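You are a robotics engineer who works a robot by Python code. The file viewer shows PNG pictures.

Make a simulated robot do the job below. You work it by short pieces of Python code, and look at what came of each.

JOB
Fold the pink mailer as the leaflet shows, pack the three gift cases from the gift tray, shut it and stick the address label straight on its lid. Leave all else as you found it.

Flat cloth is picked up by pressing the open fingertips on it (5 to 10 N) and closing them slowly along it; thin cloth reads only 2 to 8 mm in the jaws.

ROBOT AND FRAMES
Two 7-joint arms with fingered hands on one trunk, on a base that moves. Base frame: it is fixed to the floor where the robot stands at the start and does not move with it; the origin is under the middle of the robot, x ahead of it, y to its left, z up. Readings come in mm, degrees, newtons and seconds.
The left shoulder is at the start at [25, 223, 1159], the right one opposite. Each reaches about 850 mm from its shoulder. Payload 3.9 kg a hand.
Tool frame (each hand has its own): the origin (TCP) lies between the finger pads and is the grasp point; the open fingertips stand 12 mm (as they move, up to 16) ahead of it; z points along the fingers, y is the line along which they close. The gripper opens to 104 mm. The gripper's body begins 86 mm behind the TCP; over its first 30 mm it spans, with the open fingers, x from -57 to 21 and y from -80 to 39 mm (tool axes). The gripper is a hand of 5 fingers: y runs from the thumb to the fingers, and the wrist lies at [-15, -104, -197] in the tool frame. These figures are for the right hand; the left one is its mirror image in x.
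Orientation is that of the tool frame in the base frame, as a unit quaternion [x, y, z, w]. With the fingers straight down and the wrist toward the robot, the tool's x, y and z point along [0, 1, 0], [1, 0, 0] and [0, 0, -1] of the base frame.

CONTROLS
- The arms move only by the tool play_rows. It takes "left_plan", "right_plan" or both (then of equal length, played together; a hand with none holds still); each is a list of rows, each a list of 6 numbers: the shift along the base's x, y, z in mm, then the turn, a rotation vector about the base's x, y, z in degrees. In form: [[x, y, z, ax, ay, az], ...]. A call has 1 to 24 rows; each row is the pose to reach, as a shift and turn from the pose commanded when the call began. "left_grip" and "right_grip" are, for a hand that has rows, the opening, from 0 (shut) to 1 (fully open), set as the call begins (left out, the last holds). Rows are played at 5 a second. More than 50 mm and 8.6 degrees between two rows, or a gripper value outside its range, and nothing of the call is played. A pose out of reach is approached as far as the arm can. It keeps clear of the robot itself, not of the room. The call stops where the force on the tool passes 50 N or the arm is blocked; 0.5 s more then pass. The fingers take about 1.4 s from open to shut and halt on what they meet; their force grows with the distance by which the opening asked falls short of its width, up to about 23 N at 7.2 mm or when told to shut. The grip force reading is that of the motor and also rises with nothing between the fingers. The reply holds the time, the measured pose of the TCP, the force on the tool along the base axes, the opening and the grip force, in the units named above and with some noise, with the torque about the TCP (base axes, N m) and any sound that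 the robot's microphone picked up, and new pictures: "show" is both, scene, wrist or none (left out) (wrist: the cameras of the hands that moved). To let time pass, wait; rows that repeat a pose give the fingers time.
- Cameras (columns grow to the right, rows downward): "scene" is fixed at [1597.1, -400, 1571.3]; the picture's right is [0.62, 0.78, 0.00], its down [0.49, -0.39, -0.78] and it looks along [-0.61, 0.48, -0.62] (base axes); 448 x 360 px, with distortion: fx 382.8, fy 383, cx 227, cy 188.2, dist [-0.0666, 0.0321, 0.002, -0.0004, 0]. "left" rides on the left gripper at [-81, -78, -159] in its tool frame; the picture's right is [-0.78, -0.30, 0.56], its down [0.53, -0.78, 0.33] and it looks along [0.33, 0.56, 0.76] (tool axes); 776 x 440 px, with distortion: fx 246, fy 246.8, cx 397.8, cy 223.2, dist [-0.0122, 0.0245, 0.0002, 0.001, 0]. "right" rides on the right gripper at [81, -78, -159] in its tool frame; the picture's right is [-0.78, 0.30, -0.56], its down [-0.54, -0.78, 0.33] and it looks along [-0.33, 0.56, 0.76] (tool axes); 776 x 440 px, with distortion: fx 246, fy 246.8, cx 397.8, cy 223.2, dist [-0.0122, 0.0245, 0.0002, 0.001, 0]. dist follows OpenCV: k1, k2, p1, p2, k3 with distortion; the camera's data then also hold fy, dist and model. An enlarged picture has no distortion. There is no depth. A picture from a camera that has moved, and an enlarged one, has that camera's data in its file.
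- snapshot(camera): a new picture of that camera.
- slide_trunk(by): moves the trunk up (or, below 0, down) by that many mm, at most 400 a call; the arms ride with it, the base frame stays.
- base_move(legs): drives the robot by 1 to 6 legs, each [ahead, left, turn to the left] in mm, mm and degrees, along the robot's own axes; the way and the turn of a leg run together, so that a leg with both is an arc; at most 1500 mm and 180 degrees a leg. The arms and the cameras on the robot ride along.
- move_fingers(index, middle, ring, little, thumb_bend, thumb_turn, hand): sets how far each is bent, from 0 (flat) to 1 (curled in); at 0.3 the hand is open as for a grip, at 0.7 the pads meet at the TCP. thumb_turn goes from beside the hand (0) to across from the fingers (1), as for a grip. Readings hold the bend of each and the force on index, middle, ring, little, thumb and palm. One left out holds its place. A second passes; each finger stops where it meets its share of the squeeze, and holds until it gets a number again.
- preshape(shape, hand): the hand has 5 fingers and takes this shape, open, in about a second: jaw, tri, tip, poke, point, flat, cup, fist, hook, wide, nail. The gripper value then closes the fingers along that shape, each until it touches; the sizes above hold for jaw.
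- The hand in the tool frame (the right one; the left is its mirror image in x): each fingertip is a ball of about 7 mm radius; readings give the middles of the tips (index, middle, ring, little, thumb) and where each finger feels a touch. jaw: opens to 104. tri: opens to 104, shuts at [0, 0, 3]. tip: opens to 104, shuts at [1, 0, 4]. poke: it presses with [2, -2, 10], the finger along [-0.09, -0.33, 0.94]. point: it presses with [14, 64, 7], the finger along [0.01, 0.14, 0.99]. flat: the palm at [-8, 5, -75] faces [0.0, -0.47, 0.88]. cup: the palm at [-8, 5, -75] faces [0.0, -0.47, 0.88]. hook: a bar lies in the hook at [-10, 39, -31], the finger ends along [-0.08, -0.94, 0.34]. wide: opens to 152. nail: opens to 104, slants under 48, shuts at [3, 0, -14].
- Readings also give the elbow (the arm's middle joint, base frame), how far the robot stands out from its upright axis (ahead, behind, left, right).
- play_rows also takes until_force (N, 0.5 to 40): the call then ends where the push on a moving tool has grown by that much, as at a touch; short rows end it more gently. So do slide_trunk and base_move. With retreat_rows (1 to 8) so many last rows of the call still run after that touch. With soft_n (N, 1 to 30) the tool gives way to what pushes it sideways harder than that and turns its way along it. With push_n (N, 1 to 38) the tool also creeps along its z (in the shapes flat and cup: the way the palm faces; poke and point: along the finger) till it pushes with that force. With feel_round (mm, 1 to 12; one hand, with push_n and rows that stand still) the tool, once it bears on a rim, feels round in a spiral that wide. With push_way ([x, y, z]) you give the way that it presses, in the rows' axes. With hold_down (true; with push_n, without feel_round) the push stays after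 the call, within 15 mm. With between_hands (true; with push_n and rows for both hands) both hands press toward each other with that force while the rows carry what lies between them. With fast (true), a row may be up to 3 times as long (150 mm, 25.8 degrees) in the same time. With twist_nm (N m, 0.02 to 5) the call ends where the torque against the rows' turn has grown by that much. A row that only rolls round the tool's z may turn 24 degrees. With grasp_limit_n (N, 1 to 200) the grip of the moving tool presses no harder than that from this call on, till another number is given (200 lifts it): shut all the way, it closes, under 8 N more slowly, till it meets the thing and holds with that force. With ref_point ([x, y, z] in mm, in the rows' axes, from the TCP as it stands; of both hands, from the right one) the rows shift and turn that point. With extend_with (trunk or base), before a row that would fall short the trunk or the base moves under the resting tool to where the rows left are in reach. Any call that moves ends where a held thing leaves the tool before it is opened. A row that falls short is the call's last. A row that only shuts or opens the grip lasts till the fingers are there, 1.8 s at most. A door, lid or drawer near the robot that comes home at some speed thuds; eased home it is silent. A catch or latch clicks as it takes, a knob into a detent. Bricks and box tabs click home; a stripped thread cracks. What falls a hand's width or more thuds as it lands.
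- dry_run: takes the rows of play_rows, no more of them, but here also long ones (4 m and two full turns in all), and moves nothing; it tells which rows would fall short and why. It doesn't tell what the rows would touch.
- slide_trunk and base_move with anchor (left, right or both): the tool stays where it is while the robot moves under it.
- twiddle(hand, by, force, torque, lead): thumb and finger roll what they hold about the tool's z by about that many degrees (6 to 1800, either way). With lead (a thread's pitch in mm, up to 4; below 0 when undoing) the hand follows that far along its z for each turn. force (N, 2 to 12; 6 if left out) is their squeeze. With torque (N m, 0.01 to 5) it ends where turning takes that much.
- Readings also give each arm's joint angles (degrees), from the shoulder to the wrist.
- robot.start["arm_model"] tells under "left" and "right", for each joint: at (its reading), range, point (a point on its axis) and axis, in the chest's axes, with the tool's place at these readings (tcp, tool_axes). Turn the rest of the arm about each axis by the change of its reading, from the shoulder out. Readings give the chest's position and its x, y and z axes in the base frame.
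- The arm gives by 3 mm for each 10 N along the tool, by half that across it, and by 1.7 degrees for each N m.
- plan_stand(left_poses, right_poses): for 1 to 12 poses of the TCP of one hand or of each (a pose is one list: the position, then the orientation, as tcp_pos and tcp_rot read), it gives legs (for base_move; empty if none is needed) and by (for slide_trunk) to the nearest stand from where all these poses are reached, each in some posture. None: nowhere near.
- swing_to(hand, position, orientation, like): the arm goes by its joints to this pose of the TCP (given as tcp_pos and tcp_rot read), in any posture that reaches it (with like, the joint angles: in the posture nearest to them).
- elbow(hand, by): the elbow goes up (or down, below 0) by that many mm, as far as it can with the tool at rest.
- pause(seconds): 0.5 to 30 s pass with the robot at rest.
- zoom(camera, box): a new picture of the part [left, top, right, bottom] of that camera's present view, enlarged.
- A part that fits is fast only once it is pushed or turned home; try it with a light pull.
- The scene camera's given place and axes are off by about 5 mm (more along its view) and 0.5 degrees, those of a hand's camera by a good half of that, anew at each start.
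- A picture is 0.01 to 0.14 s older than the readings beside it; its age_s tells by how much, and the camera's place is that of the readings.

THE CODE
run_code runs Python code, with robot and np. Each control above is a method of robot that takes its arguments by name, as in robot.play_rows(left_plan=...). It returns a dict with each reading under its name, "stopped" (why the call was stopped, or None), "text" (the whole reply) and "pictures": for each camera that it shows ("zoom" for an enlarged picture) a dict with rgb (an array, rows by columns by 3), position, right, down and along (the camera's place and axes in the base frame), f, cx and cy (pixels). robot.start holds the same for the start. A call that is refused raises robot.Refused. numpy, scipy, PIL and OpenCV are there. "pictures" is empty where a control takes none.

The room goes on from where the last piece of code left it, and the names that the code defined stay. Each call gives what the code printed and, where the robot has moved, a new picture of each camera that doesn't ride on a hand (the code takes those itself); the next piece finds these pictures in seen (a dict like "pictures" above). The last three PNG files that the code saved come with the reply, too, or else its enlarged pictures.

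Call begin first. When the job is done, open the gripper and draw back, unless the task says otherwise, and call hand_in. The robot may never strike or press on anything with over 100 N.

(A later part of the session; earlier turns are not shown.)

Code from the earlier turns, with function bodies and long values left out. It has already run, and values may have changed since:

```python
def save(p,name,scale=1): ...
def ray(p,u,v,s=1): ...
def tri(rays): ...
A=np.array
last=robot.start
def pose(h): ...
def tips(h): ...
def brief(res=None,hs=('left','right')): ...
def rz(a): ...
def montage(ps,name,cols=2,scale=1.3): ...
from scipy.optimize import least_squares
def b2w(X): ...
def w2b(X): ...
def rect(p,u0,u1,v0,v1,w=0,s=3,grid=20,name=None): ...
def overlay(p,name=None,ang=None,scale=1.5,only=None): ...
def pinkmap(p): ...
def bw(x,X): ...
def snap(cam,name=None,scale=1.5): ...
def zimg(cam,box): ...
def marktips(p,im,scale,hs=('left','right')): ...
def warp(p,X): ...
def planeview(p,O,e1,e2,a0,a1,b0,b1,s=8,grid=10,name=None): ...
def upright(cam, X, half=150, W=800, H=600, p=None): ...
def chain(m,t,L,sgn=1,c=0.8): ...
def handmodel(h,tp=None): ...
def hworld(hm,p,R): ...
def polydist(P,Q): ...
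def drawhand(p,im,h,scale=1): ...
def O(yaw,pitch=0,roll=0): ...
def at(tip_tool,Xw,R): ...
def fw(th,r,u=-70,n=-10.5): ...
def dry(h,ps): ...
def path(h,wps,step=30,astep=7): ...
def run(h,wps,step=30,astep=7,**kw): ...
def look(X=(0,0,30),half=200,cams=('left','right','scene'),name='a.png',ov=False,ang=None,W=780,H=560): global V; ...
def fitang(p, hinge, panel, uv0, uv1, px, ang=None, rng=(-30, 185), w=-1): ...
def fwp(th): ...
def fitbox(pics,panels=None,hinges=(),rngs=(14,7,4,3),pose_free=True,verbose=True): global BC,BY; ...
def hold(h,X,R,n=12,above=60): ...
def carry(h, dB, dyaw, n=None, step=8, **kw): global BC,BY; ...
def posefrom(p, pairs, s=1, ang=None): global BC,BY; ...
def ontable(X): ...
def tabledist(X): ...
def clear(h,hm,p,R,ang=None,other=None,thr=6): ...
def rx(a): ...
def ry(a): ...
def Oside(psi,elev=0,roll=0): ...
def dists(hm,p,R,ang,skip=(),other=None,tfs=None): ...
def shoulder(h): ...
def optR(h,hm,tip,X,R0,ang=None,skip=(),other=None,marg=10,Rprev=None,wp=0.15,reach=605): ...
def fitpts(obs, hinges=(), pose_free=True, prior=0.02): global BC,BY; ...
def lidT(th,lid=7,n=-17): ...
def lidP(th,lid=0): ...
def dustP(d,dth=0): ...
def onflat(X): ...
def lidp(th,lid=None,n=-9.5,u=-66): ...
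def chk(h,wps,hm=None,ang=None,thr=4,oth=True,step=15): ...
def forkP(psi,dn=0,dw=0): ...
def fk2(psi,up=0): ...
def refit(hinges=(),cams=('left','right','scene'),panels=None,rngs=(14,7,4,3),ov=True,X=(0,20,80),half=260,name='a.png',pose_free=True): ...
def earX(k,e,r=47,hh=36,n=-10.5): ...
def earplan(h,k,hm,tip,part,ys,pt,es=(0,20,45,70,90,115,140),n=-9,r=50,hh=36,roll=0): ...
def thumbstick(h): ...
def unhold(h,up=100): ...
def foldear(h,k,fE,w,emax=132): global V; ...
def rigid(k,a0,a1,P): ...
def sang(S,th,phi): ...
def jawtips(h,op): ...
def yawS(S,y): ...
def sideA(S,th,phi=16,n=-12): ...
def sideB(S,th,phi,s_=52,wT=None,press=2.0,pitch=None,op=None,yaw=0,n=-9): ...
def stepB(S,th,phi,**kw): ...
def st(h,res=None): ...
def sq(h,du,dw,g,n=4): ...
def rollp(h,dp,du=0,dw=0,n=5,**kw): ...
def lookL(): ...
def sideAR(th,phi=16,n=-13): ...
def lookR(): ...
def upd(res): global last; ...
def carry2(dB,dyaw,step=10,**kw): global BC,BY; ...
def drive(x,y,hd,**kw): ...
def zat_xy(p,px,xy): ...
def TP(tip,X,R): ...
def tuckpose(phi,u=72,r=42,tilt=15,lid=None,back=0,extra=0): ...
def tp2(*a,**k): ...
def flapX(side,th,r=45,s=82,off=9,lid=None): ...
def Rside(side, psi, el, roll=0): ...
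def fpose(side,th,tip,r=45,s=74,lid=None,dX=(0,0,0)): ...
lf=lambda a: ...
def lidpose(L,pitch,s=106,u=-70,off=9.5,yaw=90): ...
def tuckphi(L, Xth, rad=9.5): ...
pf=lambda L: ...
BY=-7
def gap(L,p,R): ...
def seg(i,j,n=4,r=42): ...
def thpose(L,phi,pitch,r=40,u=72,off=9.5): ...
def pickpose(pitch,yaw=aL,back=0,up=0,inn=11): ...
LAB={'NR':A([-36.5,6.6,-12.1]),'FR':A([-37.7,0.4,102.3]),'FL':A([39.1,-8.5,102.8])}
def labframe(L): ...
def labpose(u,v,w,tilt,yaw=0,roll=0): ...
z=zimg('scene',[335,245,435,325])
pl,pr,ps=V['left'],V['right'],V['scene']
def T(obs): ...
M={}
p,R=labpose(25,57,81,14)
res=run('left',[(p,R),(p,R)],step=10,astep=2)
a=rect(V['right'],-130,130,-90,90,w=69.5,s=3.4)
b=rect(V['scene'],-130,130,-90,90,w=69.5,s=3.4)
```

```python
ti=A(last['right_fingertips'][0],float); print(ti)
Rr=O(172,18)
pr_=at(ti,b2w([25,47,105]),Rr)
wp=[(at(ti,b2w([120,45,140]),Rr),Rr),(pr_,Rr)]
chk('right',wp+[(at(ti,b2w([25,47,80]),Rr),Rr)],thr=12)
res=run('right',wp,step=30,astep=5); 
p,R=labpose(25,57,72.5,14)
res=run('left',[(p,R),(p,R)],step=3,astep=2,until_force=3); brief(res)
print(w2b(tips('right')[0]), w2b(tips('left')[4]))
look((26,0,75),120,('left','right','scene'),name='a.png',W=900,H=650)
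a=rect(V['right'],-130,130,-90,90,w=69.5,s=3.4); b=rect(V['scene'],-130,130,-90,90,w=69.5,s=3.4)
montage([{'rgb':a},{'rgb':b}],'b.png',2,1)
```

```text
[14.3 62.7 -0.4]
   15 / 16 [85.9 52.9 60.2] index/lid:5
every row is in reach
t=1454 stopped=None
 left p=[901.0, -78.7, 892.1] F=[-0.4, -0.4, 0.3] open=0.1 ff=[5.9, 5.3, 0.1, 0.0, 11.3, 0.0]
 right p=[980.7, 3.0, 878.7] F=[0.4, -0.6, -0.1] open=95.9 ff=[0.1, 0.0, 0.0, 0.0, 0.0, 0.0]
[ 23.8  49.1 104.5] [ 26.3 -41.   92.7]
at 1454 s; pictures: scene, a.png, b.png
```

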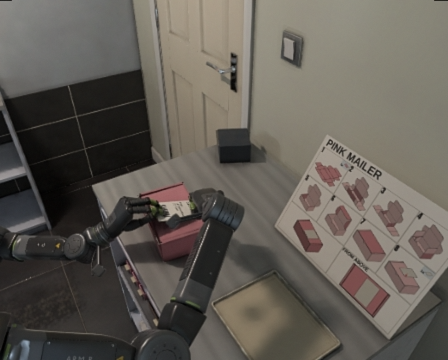

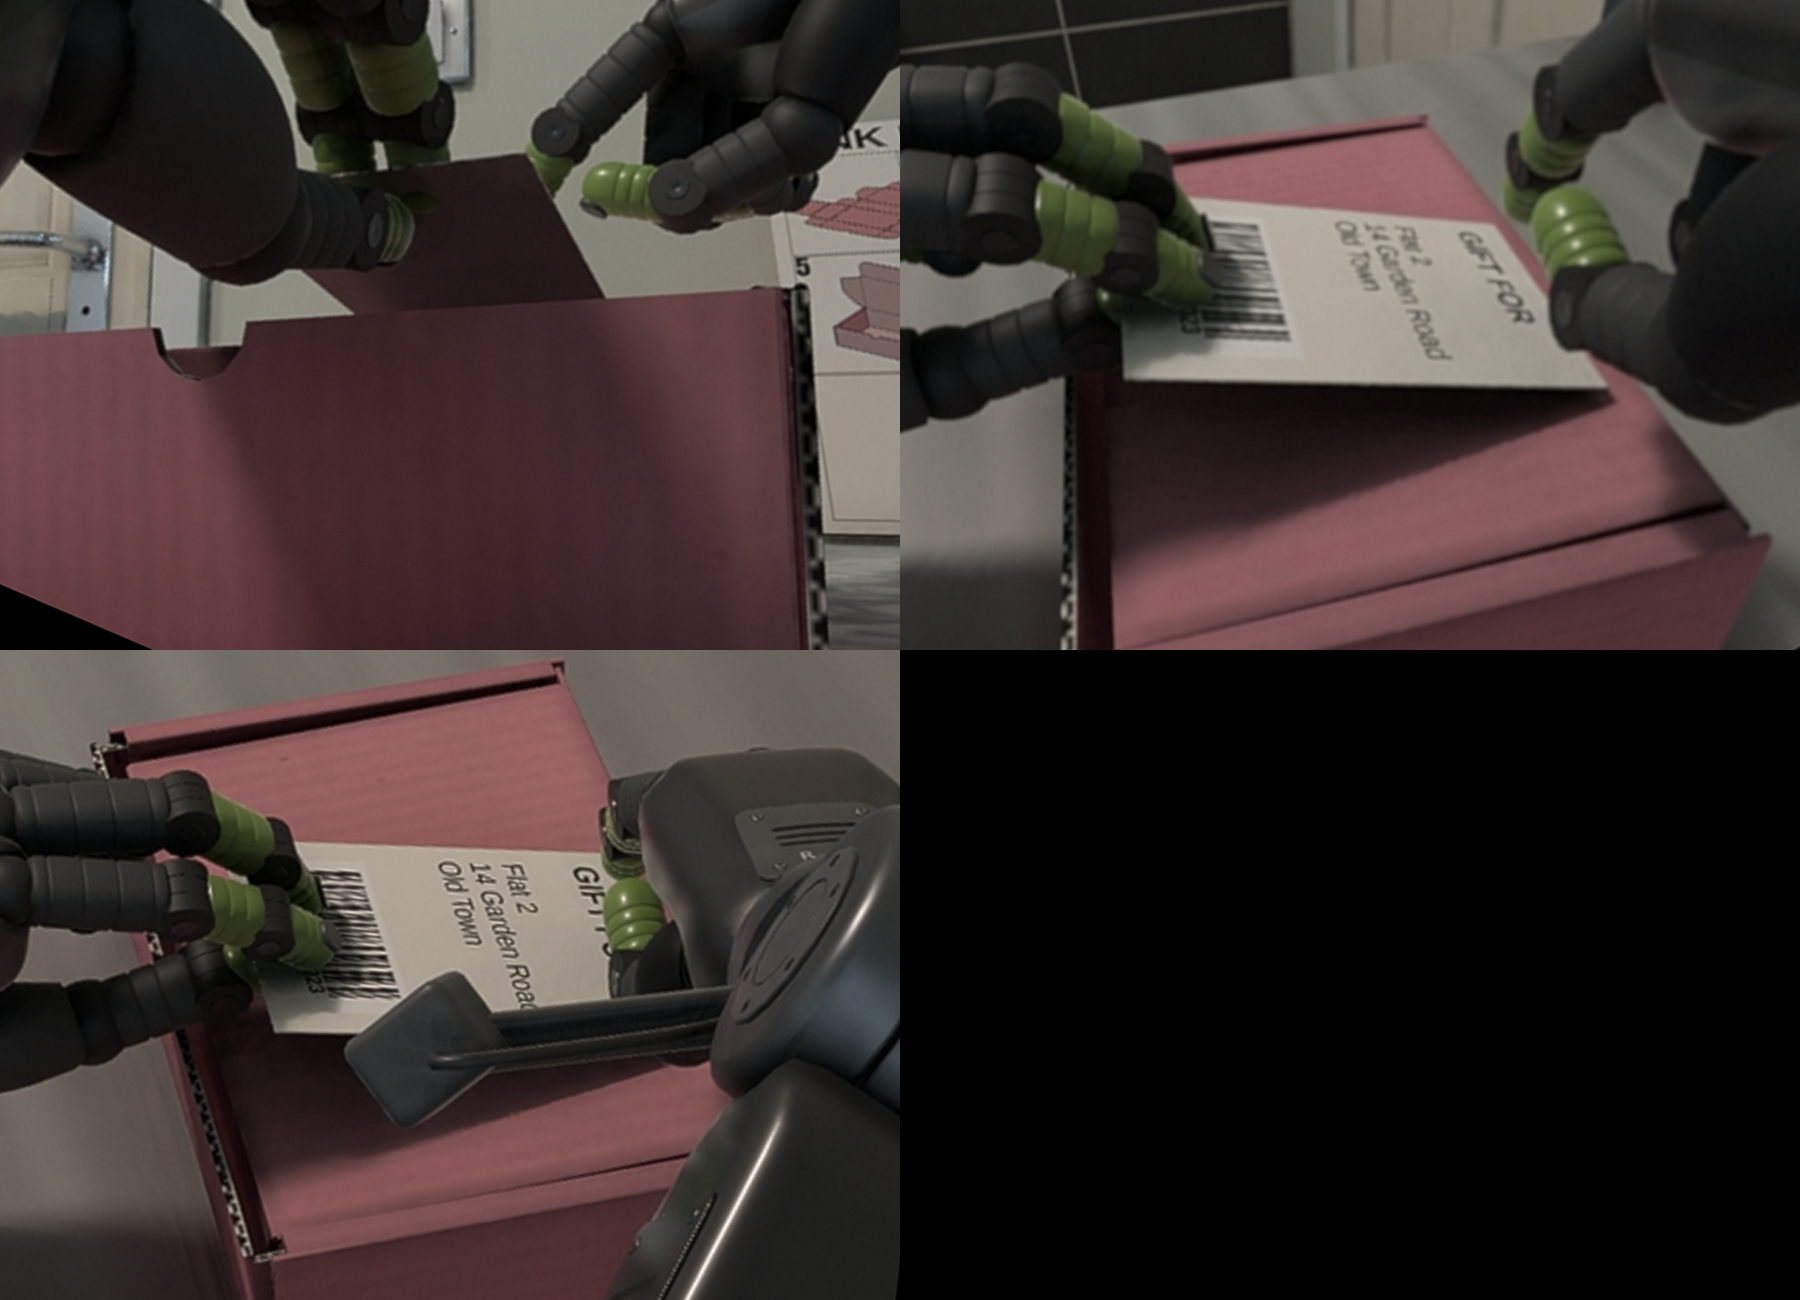

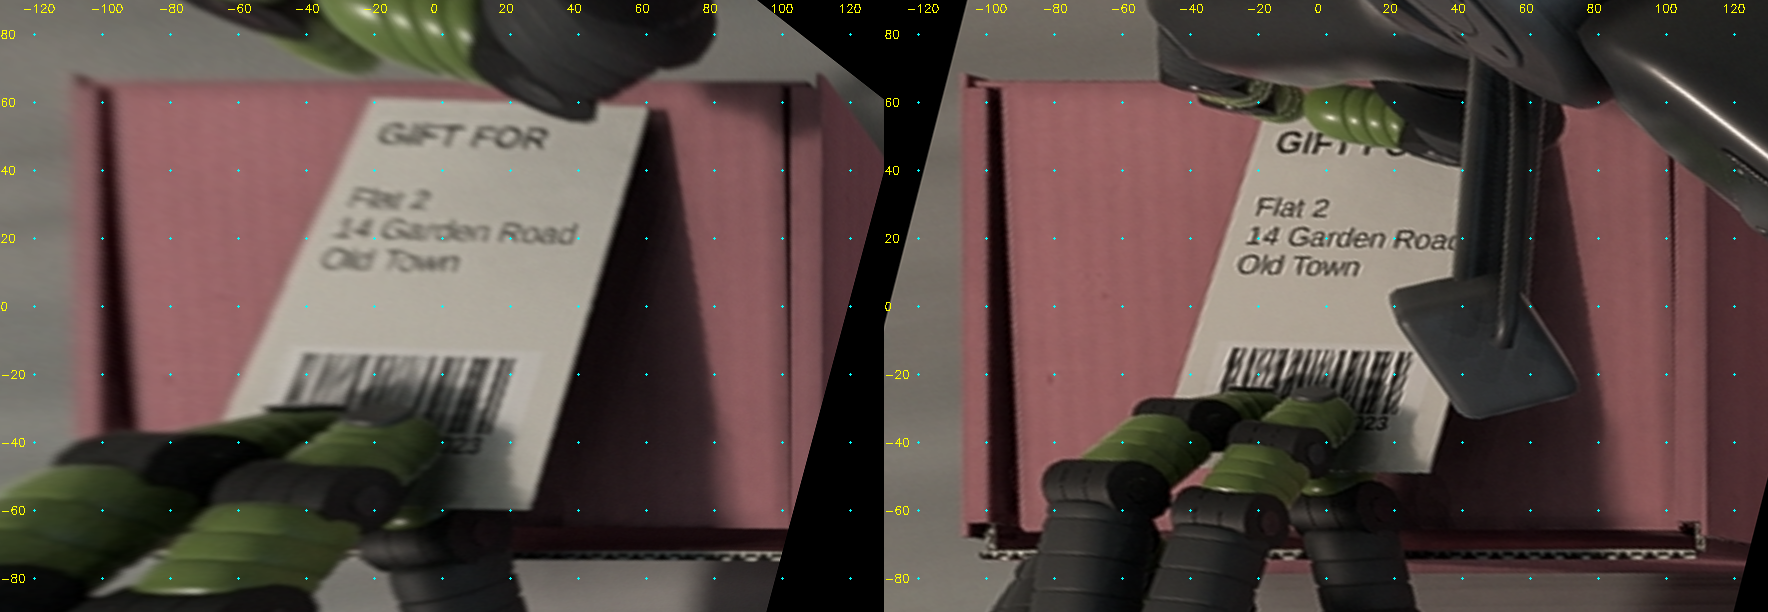

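```python
p,R=labpose(25,57,72.5,14); p0,R0=pose('left')
print(w2b(p),w2b(p0),rz(-BY).apply((R0*R.inv()).as_rotvec(degrees=True)))
for k in LAB: print(k,w2b(p0+R0.apply(LAB[k])))
print(res['text'][:1500])
```

```text
[ 25.9 -43.8  95.9] [ 26.7 -43.4  98.5] [ 0.2 -0.1  0.2]
NR [ 64.  -54.5 103. ]
FR [63.8 57.  75.7]
FL [-12.8  58.   75.2]
NL [-12.5 -53.5 102.6]
time_s: 1454.0
left_tcp_pos: [901.0, -78.7, 892.1]
left_tcp_rot: [0.104, 0.759, 0.64, 0.059]
left_contact_force: [-0.4, -0.4, 0.3]
left_moment: [0.02, -0.01, -0.01]
left_opening: 0.1
left_finger_force: 12.0
left_shape: tri
left_bend: [0.71, 0.71, 1.0, 1.0, 0.7, 1.0]
left_finger forces: [5.9, 5.3, 0.1, 0.0, 11.3, 0.0]
left_fingertips: [[-9.0, 4.9, 2.6], [9.9, 4.7, 4.8], [24.4, -3.9, -66.4], [36.9, -5.4, -68.9], [0.1, -5.3, 3.3]]
left_touch: [[-9.6, 1.0, 3.4], [9.5, 0.1, 3.8], -, -, [0.3, -0.4, 3.3]]
left_joint angles: [7.5, 20.3, -38.3, 115.2, -102.4, -36.2, 104.0]
left_elbow: [605.2, -478.3, 779.0]
right_tcp_pos: [980.7, 3.0, 878.7]
right_tcp_rot: [-0.554, 0.818, 0.127, -0.086]
right_contact_force: [0.4, -0.6, -0.1]
right_moment: [-0.03, 0.0, -0.02]
right_opening: 95.9
right_finger_force: 0.0
right_shape: point
right_bend: [0.29, 1.0, 1.0, 1.0, 0.99, 0.87]
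right_finger forces: [0.1, 0.0, 0.0, 0.0, 0.0, 0.0]
right_fingertips: [[14.3, 62.7, -0.4], [-9.8, -6.3, -58.3], [-25.4, -9.8, -61.7], [-37.5, -10.4, -67.7], [17.8, 31.7, -27.0]]
right_joint angles: [66.1, 19.3, -46.4, 76.7, 83.9, -65.1, -37.4]
right_elbow: [1274.3, -301.3, 942.9]
left joints allow a turn about the tool's z of: [280.0, -70.0]
trunk travel left (down, up): [-210.0, 181.0]
robot x, y, heading: [926.9, -576.6, 83.3]
stands out: [643.0, 411.0, 399.0, 398.0]
chest position: [922.9, -573.5, 1093.4]
chest axes: [[0.1157, 0.9861, -0.1192], [-0.9932, 0.1166, 0.0], [0.0139, 0.1184, 0.9929]]
at 1454 s; pictures: none, as the robot has not moved
```

```python
LC={'NR':(38.4,-57.4),'FR':(38.4,57.4),'FL':(-38.4,57.4),'NL':(-38.4,-57.4)}
def fitlab(pts,lines=(),x0=(25,0,88,-14,0,0)):
    def C(x,k): return b2w(A(x[:3])+(rz(x[5])*rx(x[3])*ry(x[4])).apply([*LC[k],0]))
    rp=[(ray(p,*px),k) for p,px,k in pts]; rl=[(ray(p,*px),a,b) for p,px,a,b in lines]
    def f(x):
        r=[]
        for (o,d),k in rp: r+=list(np.cross(C(x,k)-o,d))
        for (o,d),a,b in rl:
            n=np.cross(C(x,b)-C(x,a),d); n/=np.linalg.norm(n); r.append((C(x,a)-o)@n)
        return A(r)
    s=least_squares(f,A(x0,float)); x=s.x
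    print('centre',x[:3],'tilt %.1f roll %.1f yaw %.1f'%tuple(x[3:]),'res',np.round(s.fun,1))
    for k in LC: print('  ',k,w2b(C(x,k)))
    return {k:C(x,k) for k in LC}
pl,pr,ps=V['left'],V['right'],V['scene']
Wc=fitlab([(pr,(223,380),'NR'),(pr,(708,389),'FR'),(pr,(581,208),'FL'),(pl,(524,153),'NR'),(ps,(274,382),'NR')],
 [(pl,(604,297),'NR','FR'),(pl,(353,310),'NL','FL'),(pl,(305,272),'NL','FL'),(pl,(400,168),'NL','NR'),(pr,(320,199),'NL','FL'),(ps,(600,203),'NL','FL'),(ps,(320,194),'NL','FL')])
print(w2b(pr['position']),w2b(ps['position']),w2b(pl['position']))
```

```text
centre [25.  -0.7 88.1] tilt -13.1 roll 1.7 yaw 0.4 res [ 0.   1.   0.2 -0.7 -1.5 -0.9  1.3  3.2  1.7 -0.4 -0.2  0.4  1.   0.5 -0.7 -0.8 -0.1  0.4  1.  -0.3  2.2  0.8]
   NR [ 63.8 -56.6 100. ]
   FR [62.9 55.2 73.9]
   FL [-13.9  55.2  76.1]
   NL [-13.  -56.6 102.2]
[193.9 -44.9 211.4] [ 784.8 -193.9  782.1] [ 109.6 -217.2   41.7]
at 1454 s; pictures: none, as the robot has not moved
```

```python
res=upd(robot.play_rows(left_plan=[[0,0,-2,0,0,0],[0,0,-4,0,0,0],[0,0,-4,0,0,0],[0,0,-4,0,0,0]],until_force=3)); brief(res)
p0,R0=pose('left')
for k in LAB: print(k,w2b(p0+R0.apply(LAB[k])))
look((26,10,75),90,('left','right','scene'),name='a.png',W=900,H=650)
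zr=snap('right')
a=rect(V['right'],-60,110,-80,80,w=69.5,s=5); b=rect(V['scene'],-60,110,-80,80,w=69.5,s=5)
montage([{'rgb':a},{'rgb':b}],'b.png',2,1)
```

```text
t=1455 stopped=None
 left p=[900.6, -80.8, 885.9] F=[0.3, 1.1, -0.8] open=0.1 ff=[5.6, 5.3, 0.0, 0.1, 10.9, 0.0]
 right p=[980.6, 2.9, 878.7] F=[-0.1, 0.9, -0.4] open=95.9 ff=[0.0, 0.0, 0.0, 0.0, 0.0, 0.0]
NR [ 64.1 -56.8  96.9]
FR [64.3 54.7 69.2]
FL [-12.2  56.   68.8]
NL [-12.4 -55.5  96.5]
at 1455 s; pictures: scene, a.png, b.png
```

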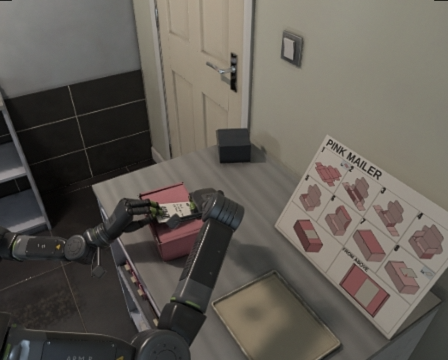

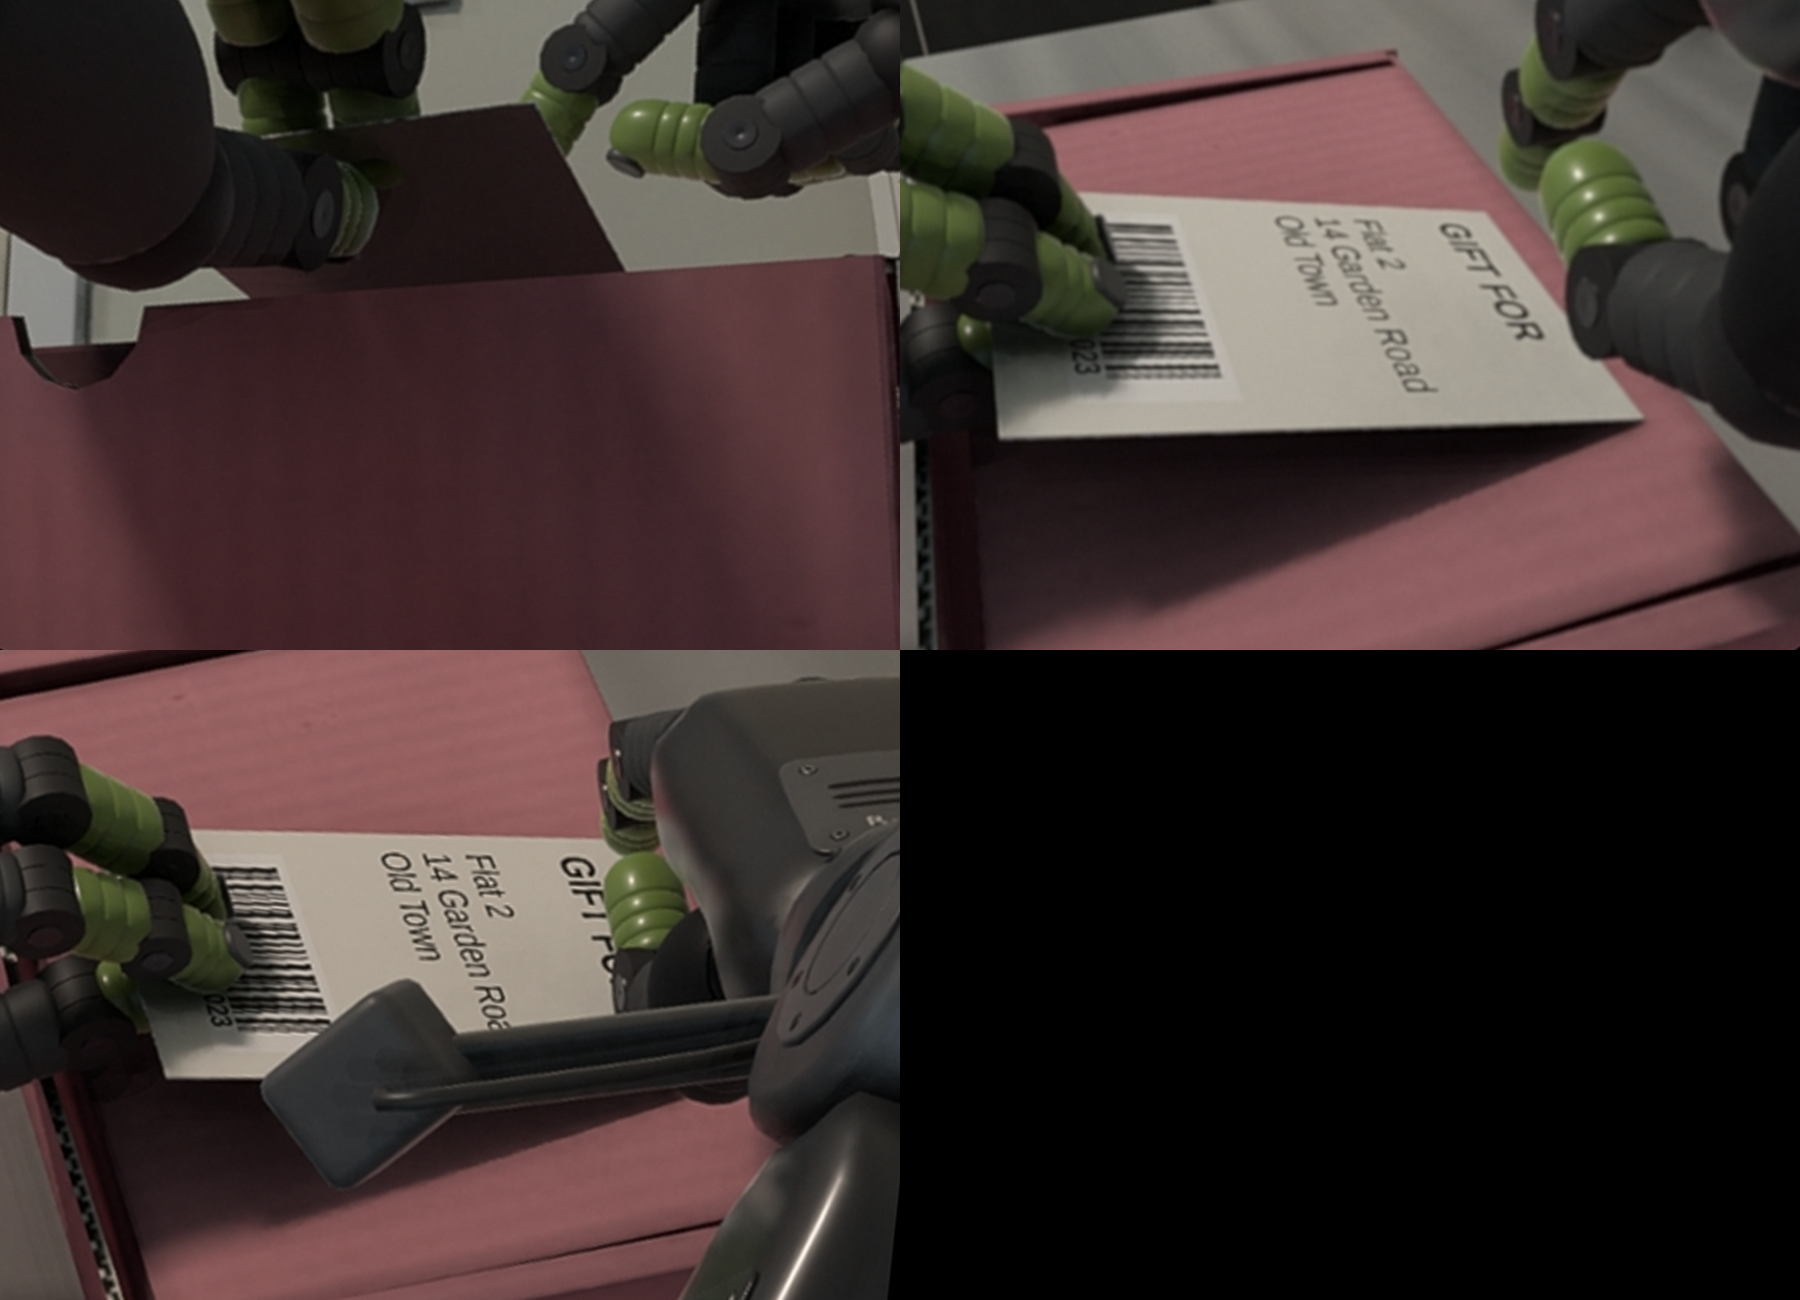

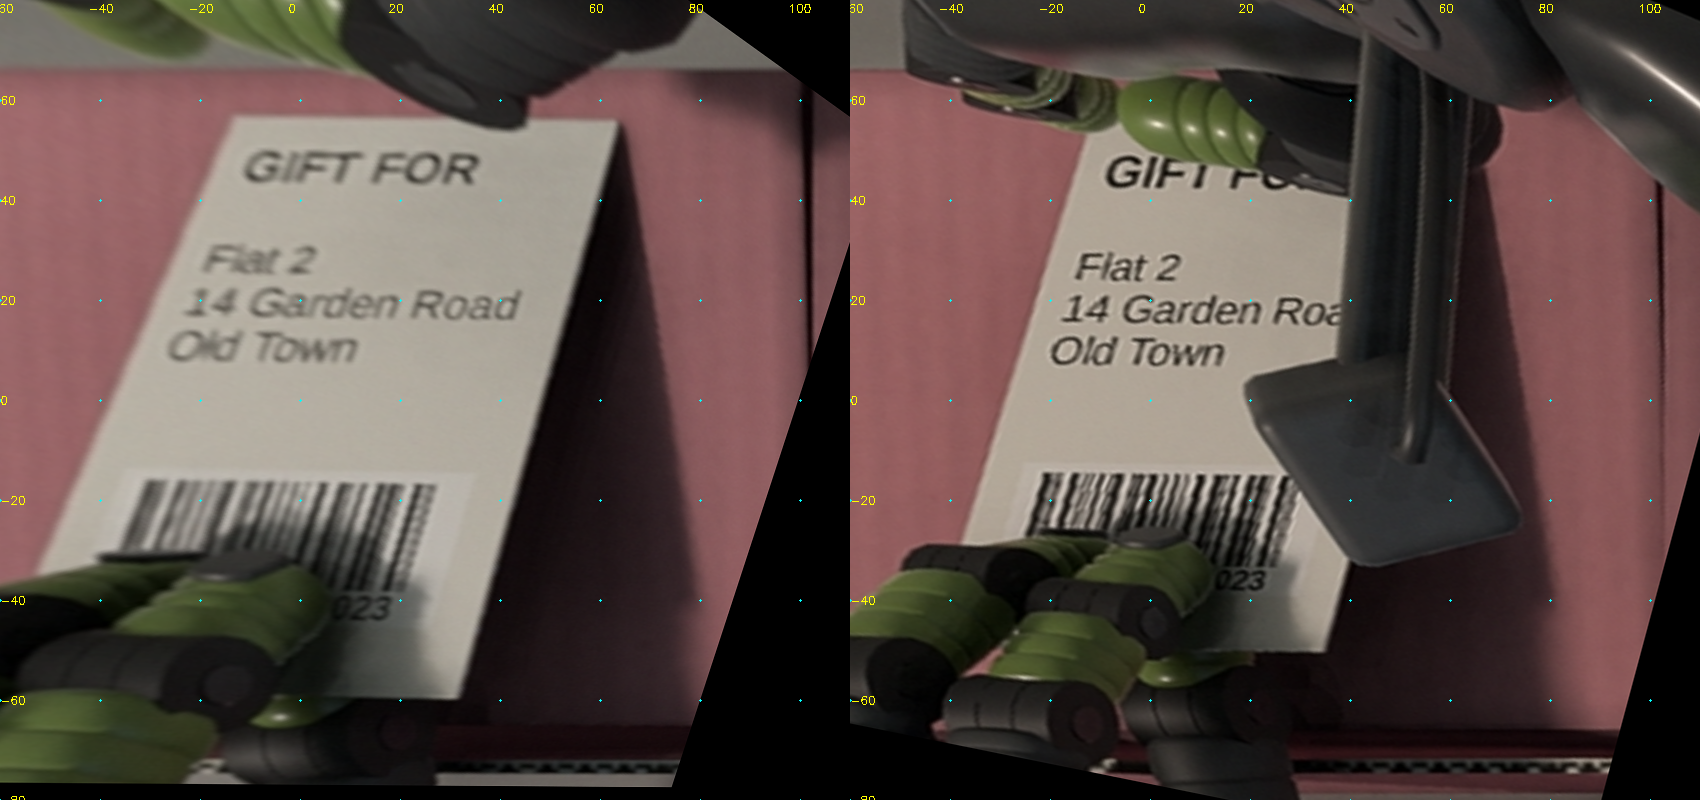

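```python
p0,R0=pose('left'); c=b2w([25,56,70])
dv=rz(BY).apply([0,2.0,0]); 
ref=(c-p0).tolist()
res=upd(robot.play_rows(left_plan=[[0,0,2.5,0,0,0],[dv[0],dv[1],2.5,0,0,0.7],[dv[0],dv[1],2.5,0,0,0.7],[dv[0],dv[1],0,0,0,0.7],[dv[0],dv[1],0,0,0,0.7]],ref_point=ref,until_force=3)); brief(res)
p0,R0=pose('left')
for k in LAB: print(k,w2b(p0+R0.apply(LAB[k])))
look((26,10,75),90,('left','right'),name='a.png',W=900,H=650)
a=rect(V['right'],-60,110,-80,80,w=69.5,s=5,name='b.png')
```

```text
t=1456 stopped=None
 left p=[902.1, -77.3, 887.0] F=[-0.3, -0.2, 0.5] open=0.1 ff=[5.7, 5.2, 0.0, 0.0, 11.0, 0.0]
 right p=[980.6, 3.0, 878.7] F=[-0.6, -0.3, 0.7] open=95.9 ff=[0.0, 0.1, 0.0, 0.1, 0.0, 0.0]
NR [ 64.9 -52.6  98. ]
FR [63.8 58.9 70.4]
FL [-12.7  59.3  69.8]
NL [-11.7 -52.2  97.5]
at 1456 s; pictures: scene, a.png, b.png
```

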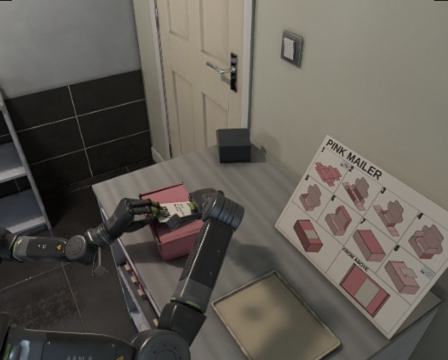

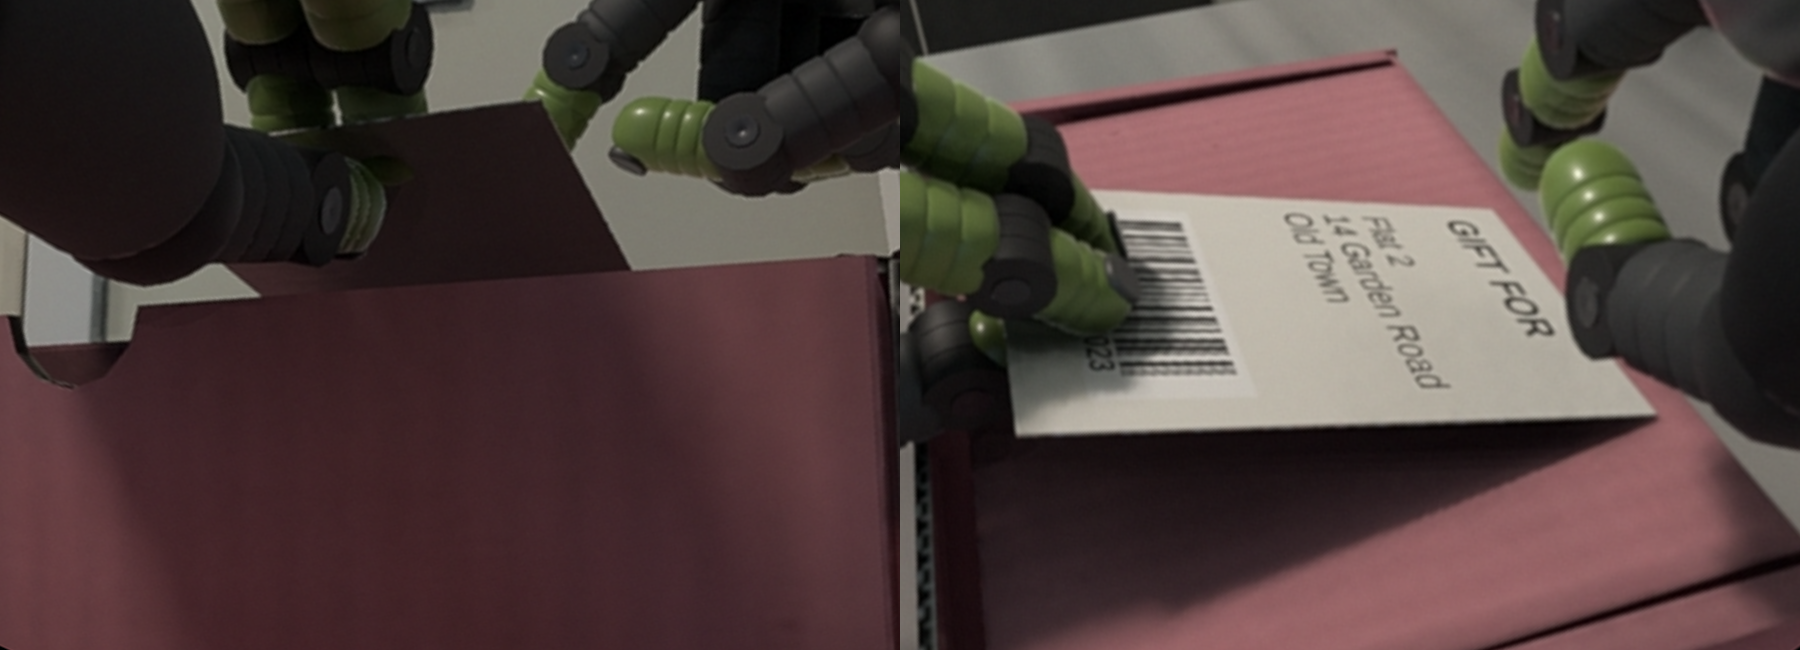

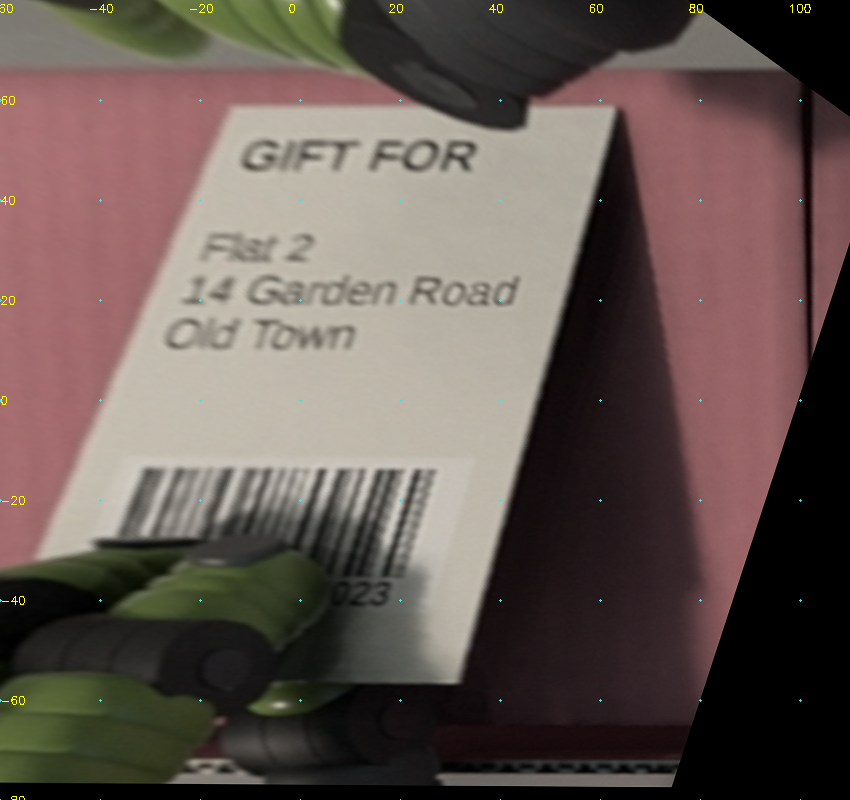

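```python
pr0,Rr=pose('right')
res=run('right',[(at(ti,b2w([24.5,48.5,86]),Rr),Rr)],step=10)
res=run('right',[(at(ti,b2w([24.5,48.5,74]),Rr),Rr)],step=1.5,until_force=1.5); brief(res); print(w2b(tips('right')[0]))
res=upd(robot.play_rows(right_plan=[[0]*6]*5,push_n=3,push_way=[0,0,-1],hold_down=True)); brief(res); print(w2b(tips('right')[0]))
look((26,10,75),90,('left','right'),name='a.png',W=900,H=650)
a=rect(V['right'],-60,110,-80,80,w=69.5,s=5,name='b.png')
```

```text
t=1460 stopped=stopped in row 8 (right hand): the force on the tool changed by as much as was asked; the commanded pose now lies on the row's line, as far along as the tool got
 left p=[902.3, -77.7, 886.8] F=[0.0, 0.3, -1.1] open=0.1 ff=[5.4, 5.3, 0.0, 0.0, 11.0, 0.1]
 right p=[980.1, 1.6, 849.3] F=[0.6, 0.3, 1.6] open=0.0 ff=[1.7, 0.0, 0.0, 0.0, 0.0, 0.0]
[23.7 47.7 75.5]
t=1461 stopped=None
 left p=[902.1, -77.7, 886.8] F=[0.4, 0.7, -0.2] open=0.1 ff=[5.8, 5.0, 0.0, 0.0, 11.2, 0.1]
 right p=[980.7, 2.9, 849.4] F=[-0.3, 0.8, 1.3] open=96.0 ff=[1.9, 0.0, 0.0, 0.0, 0.0, 0.0]
[24.  49.7 75.6]
at 1461 s; pictures: scene, a.png, b.png
```

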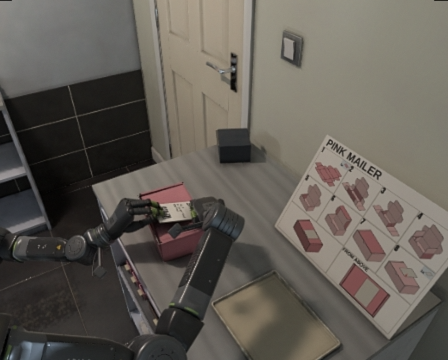

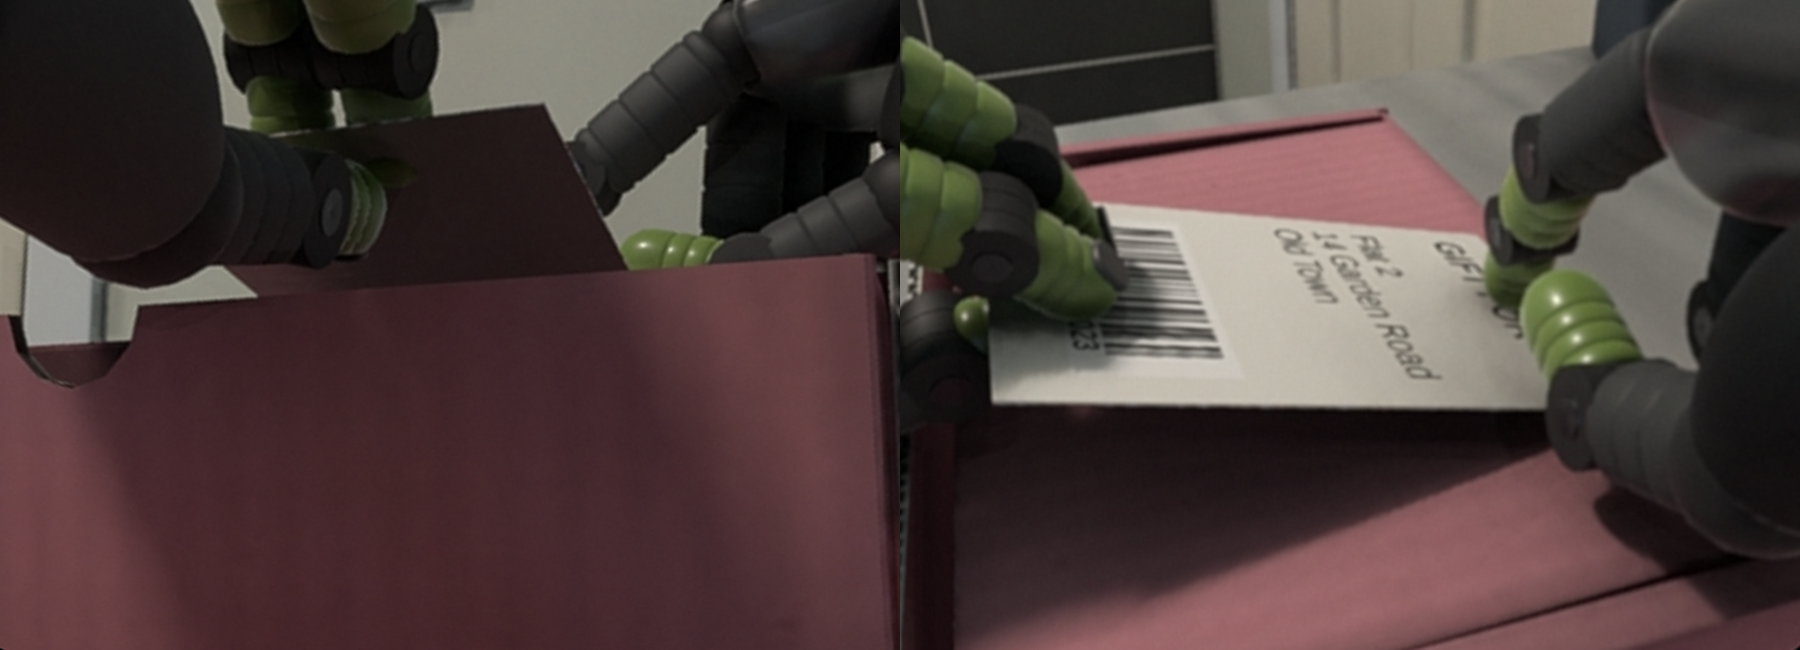

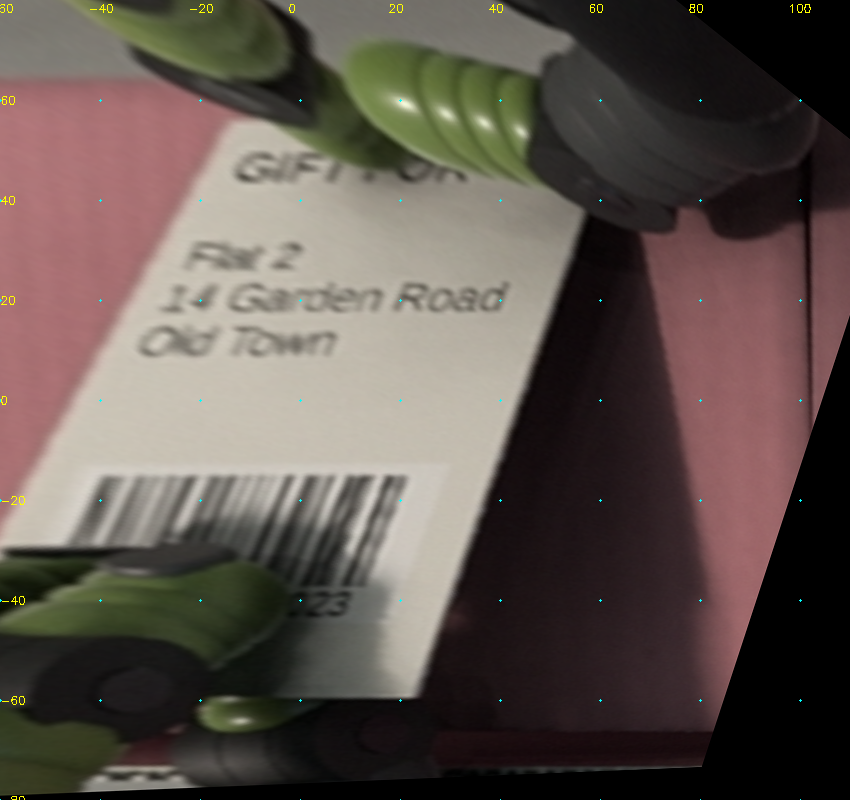

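```python
res=upd(robot.move_fingers(index=0.58,middle=0.58,hand='left')); brief(res)
print(last['left_fingertips'], last['left_bend']); print(w2b(tips('left')))
look((26,0,75),100,('left','right'),name='a.png',W=900,H=650)
a=rect(V['right'],-60,110,-80,80,w=69.5,s=5,name='b.png')
```

```text
t=1462 stopped=None
 left p=[902.3, -77.8, 886.8] F=[0.4, -0.5, -1.0] open=9.4 ff=[0.0, 0.0, 0.0, 0.0, 0.3, 0.0]
 right p=[981.2, 2.2, 848.4] F=[-0.5, 1.0, 3.4] open=0.0 ff=[3.5, 0.0, 0.0, 0.1, 0.0, 0.0]
[[-9.0, 15.5, 2.5], [8.0, 19.7, 3.7], [24.4, -3.9, -66.4], [36.3, -5.2, -71.2], [0.5, -5.9, 3.4]] [0.63, 0.61, 1.0, 1.0, 0.71, 1.0]
[[  37.3  -36.9  107.6]
 [  20.5  -35.1  112.3]
 [   4.4 -108.5  102.2]
 [  -7.4 -113.6  102.3]
 [  26.9  -39.9   86.8]]
at 1463 s; pictures: scene, a.png, b.png
```

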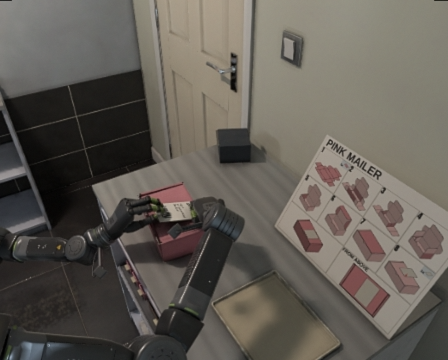

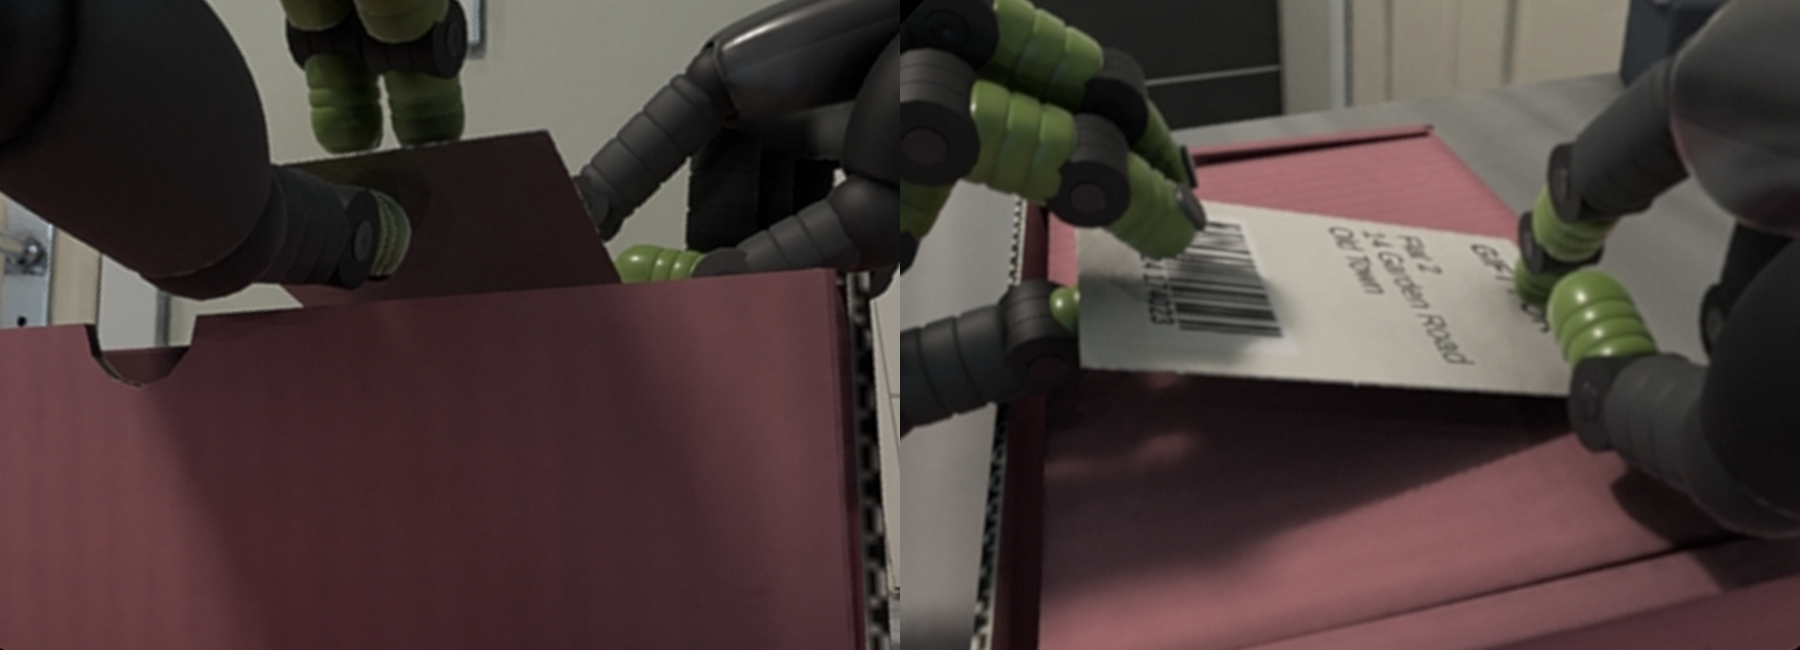

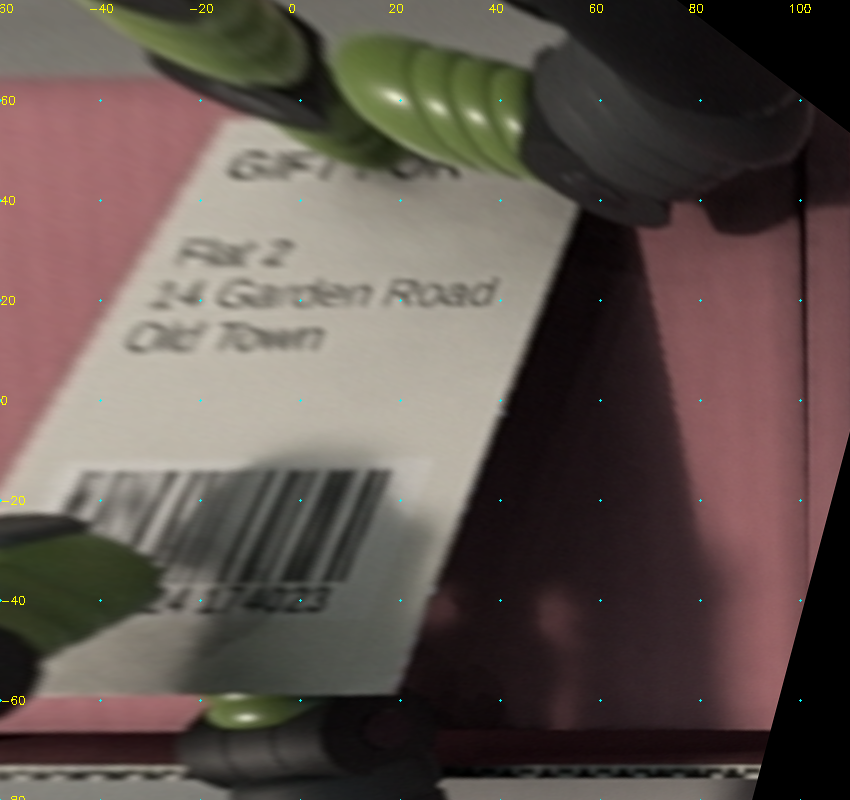

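```python
dv=rz(BY).apply([0,-1,0])
rows_=[[*(dv*s+[0,0,-min(s*0.12,2.5)]),0,0,0] for s in np.arange(2,33,2)]
rows_=[list(map(float,r)) for r in rows_]
res=upd(robot.play_rows(left_plan=rows_,until_force=3)); brief(res); print(res.get('sound'), w2b(tips('left')[4]))
look((26,0,70),110,('left','right','scene'),name='a.png',W=900,H=650)
a=rect(V['right'],-60,110,-80,80,w=67.5,s=5);b=rect(V['scene'],-60,110,-80,80,w=67.5,s=5)
montage([{'rgb':a},{'rgb':b}],'b.png',2,1)
```

```text
t=1466 stopped=None
 left p=[894.7, -109.1, 884.5] F=[0.1, 0.3, 0.1] open=15.2 ff=[0.0, 0.0, 0.0, 0.1, 0.0, 0.1]
 right p=[980.8, 1.9, 848.1] F=[0.1, -1.5, 1.1] open=95.8 ff=[1.9, 0.0, 0.0, 0.0, 0.0, 0.0]
None [ 26.9 -72.1  84.5]
at 1466 s; pictures: scene, a.png, b.png
```

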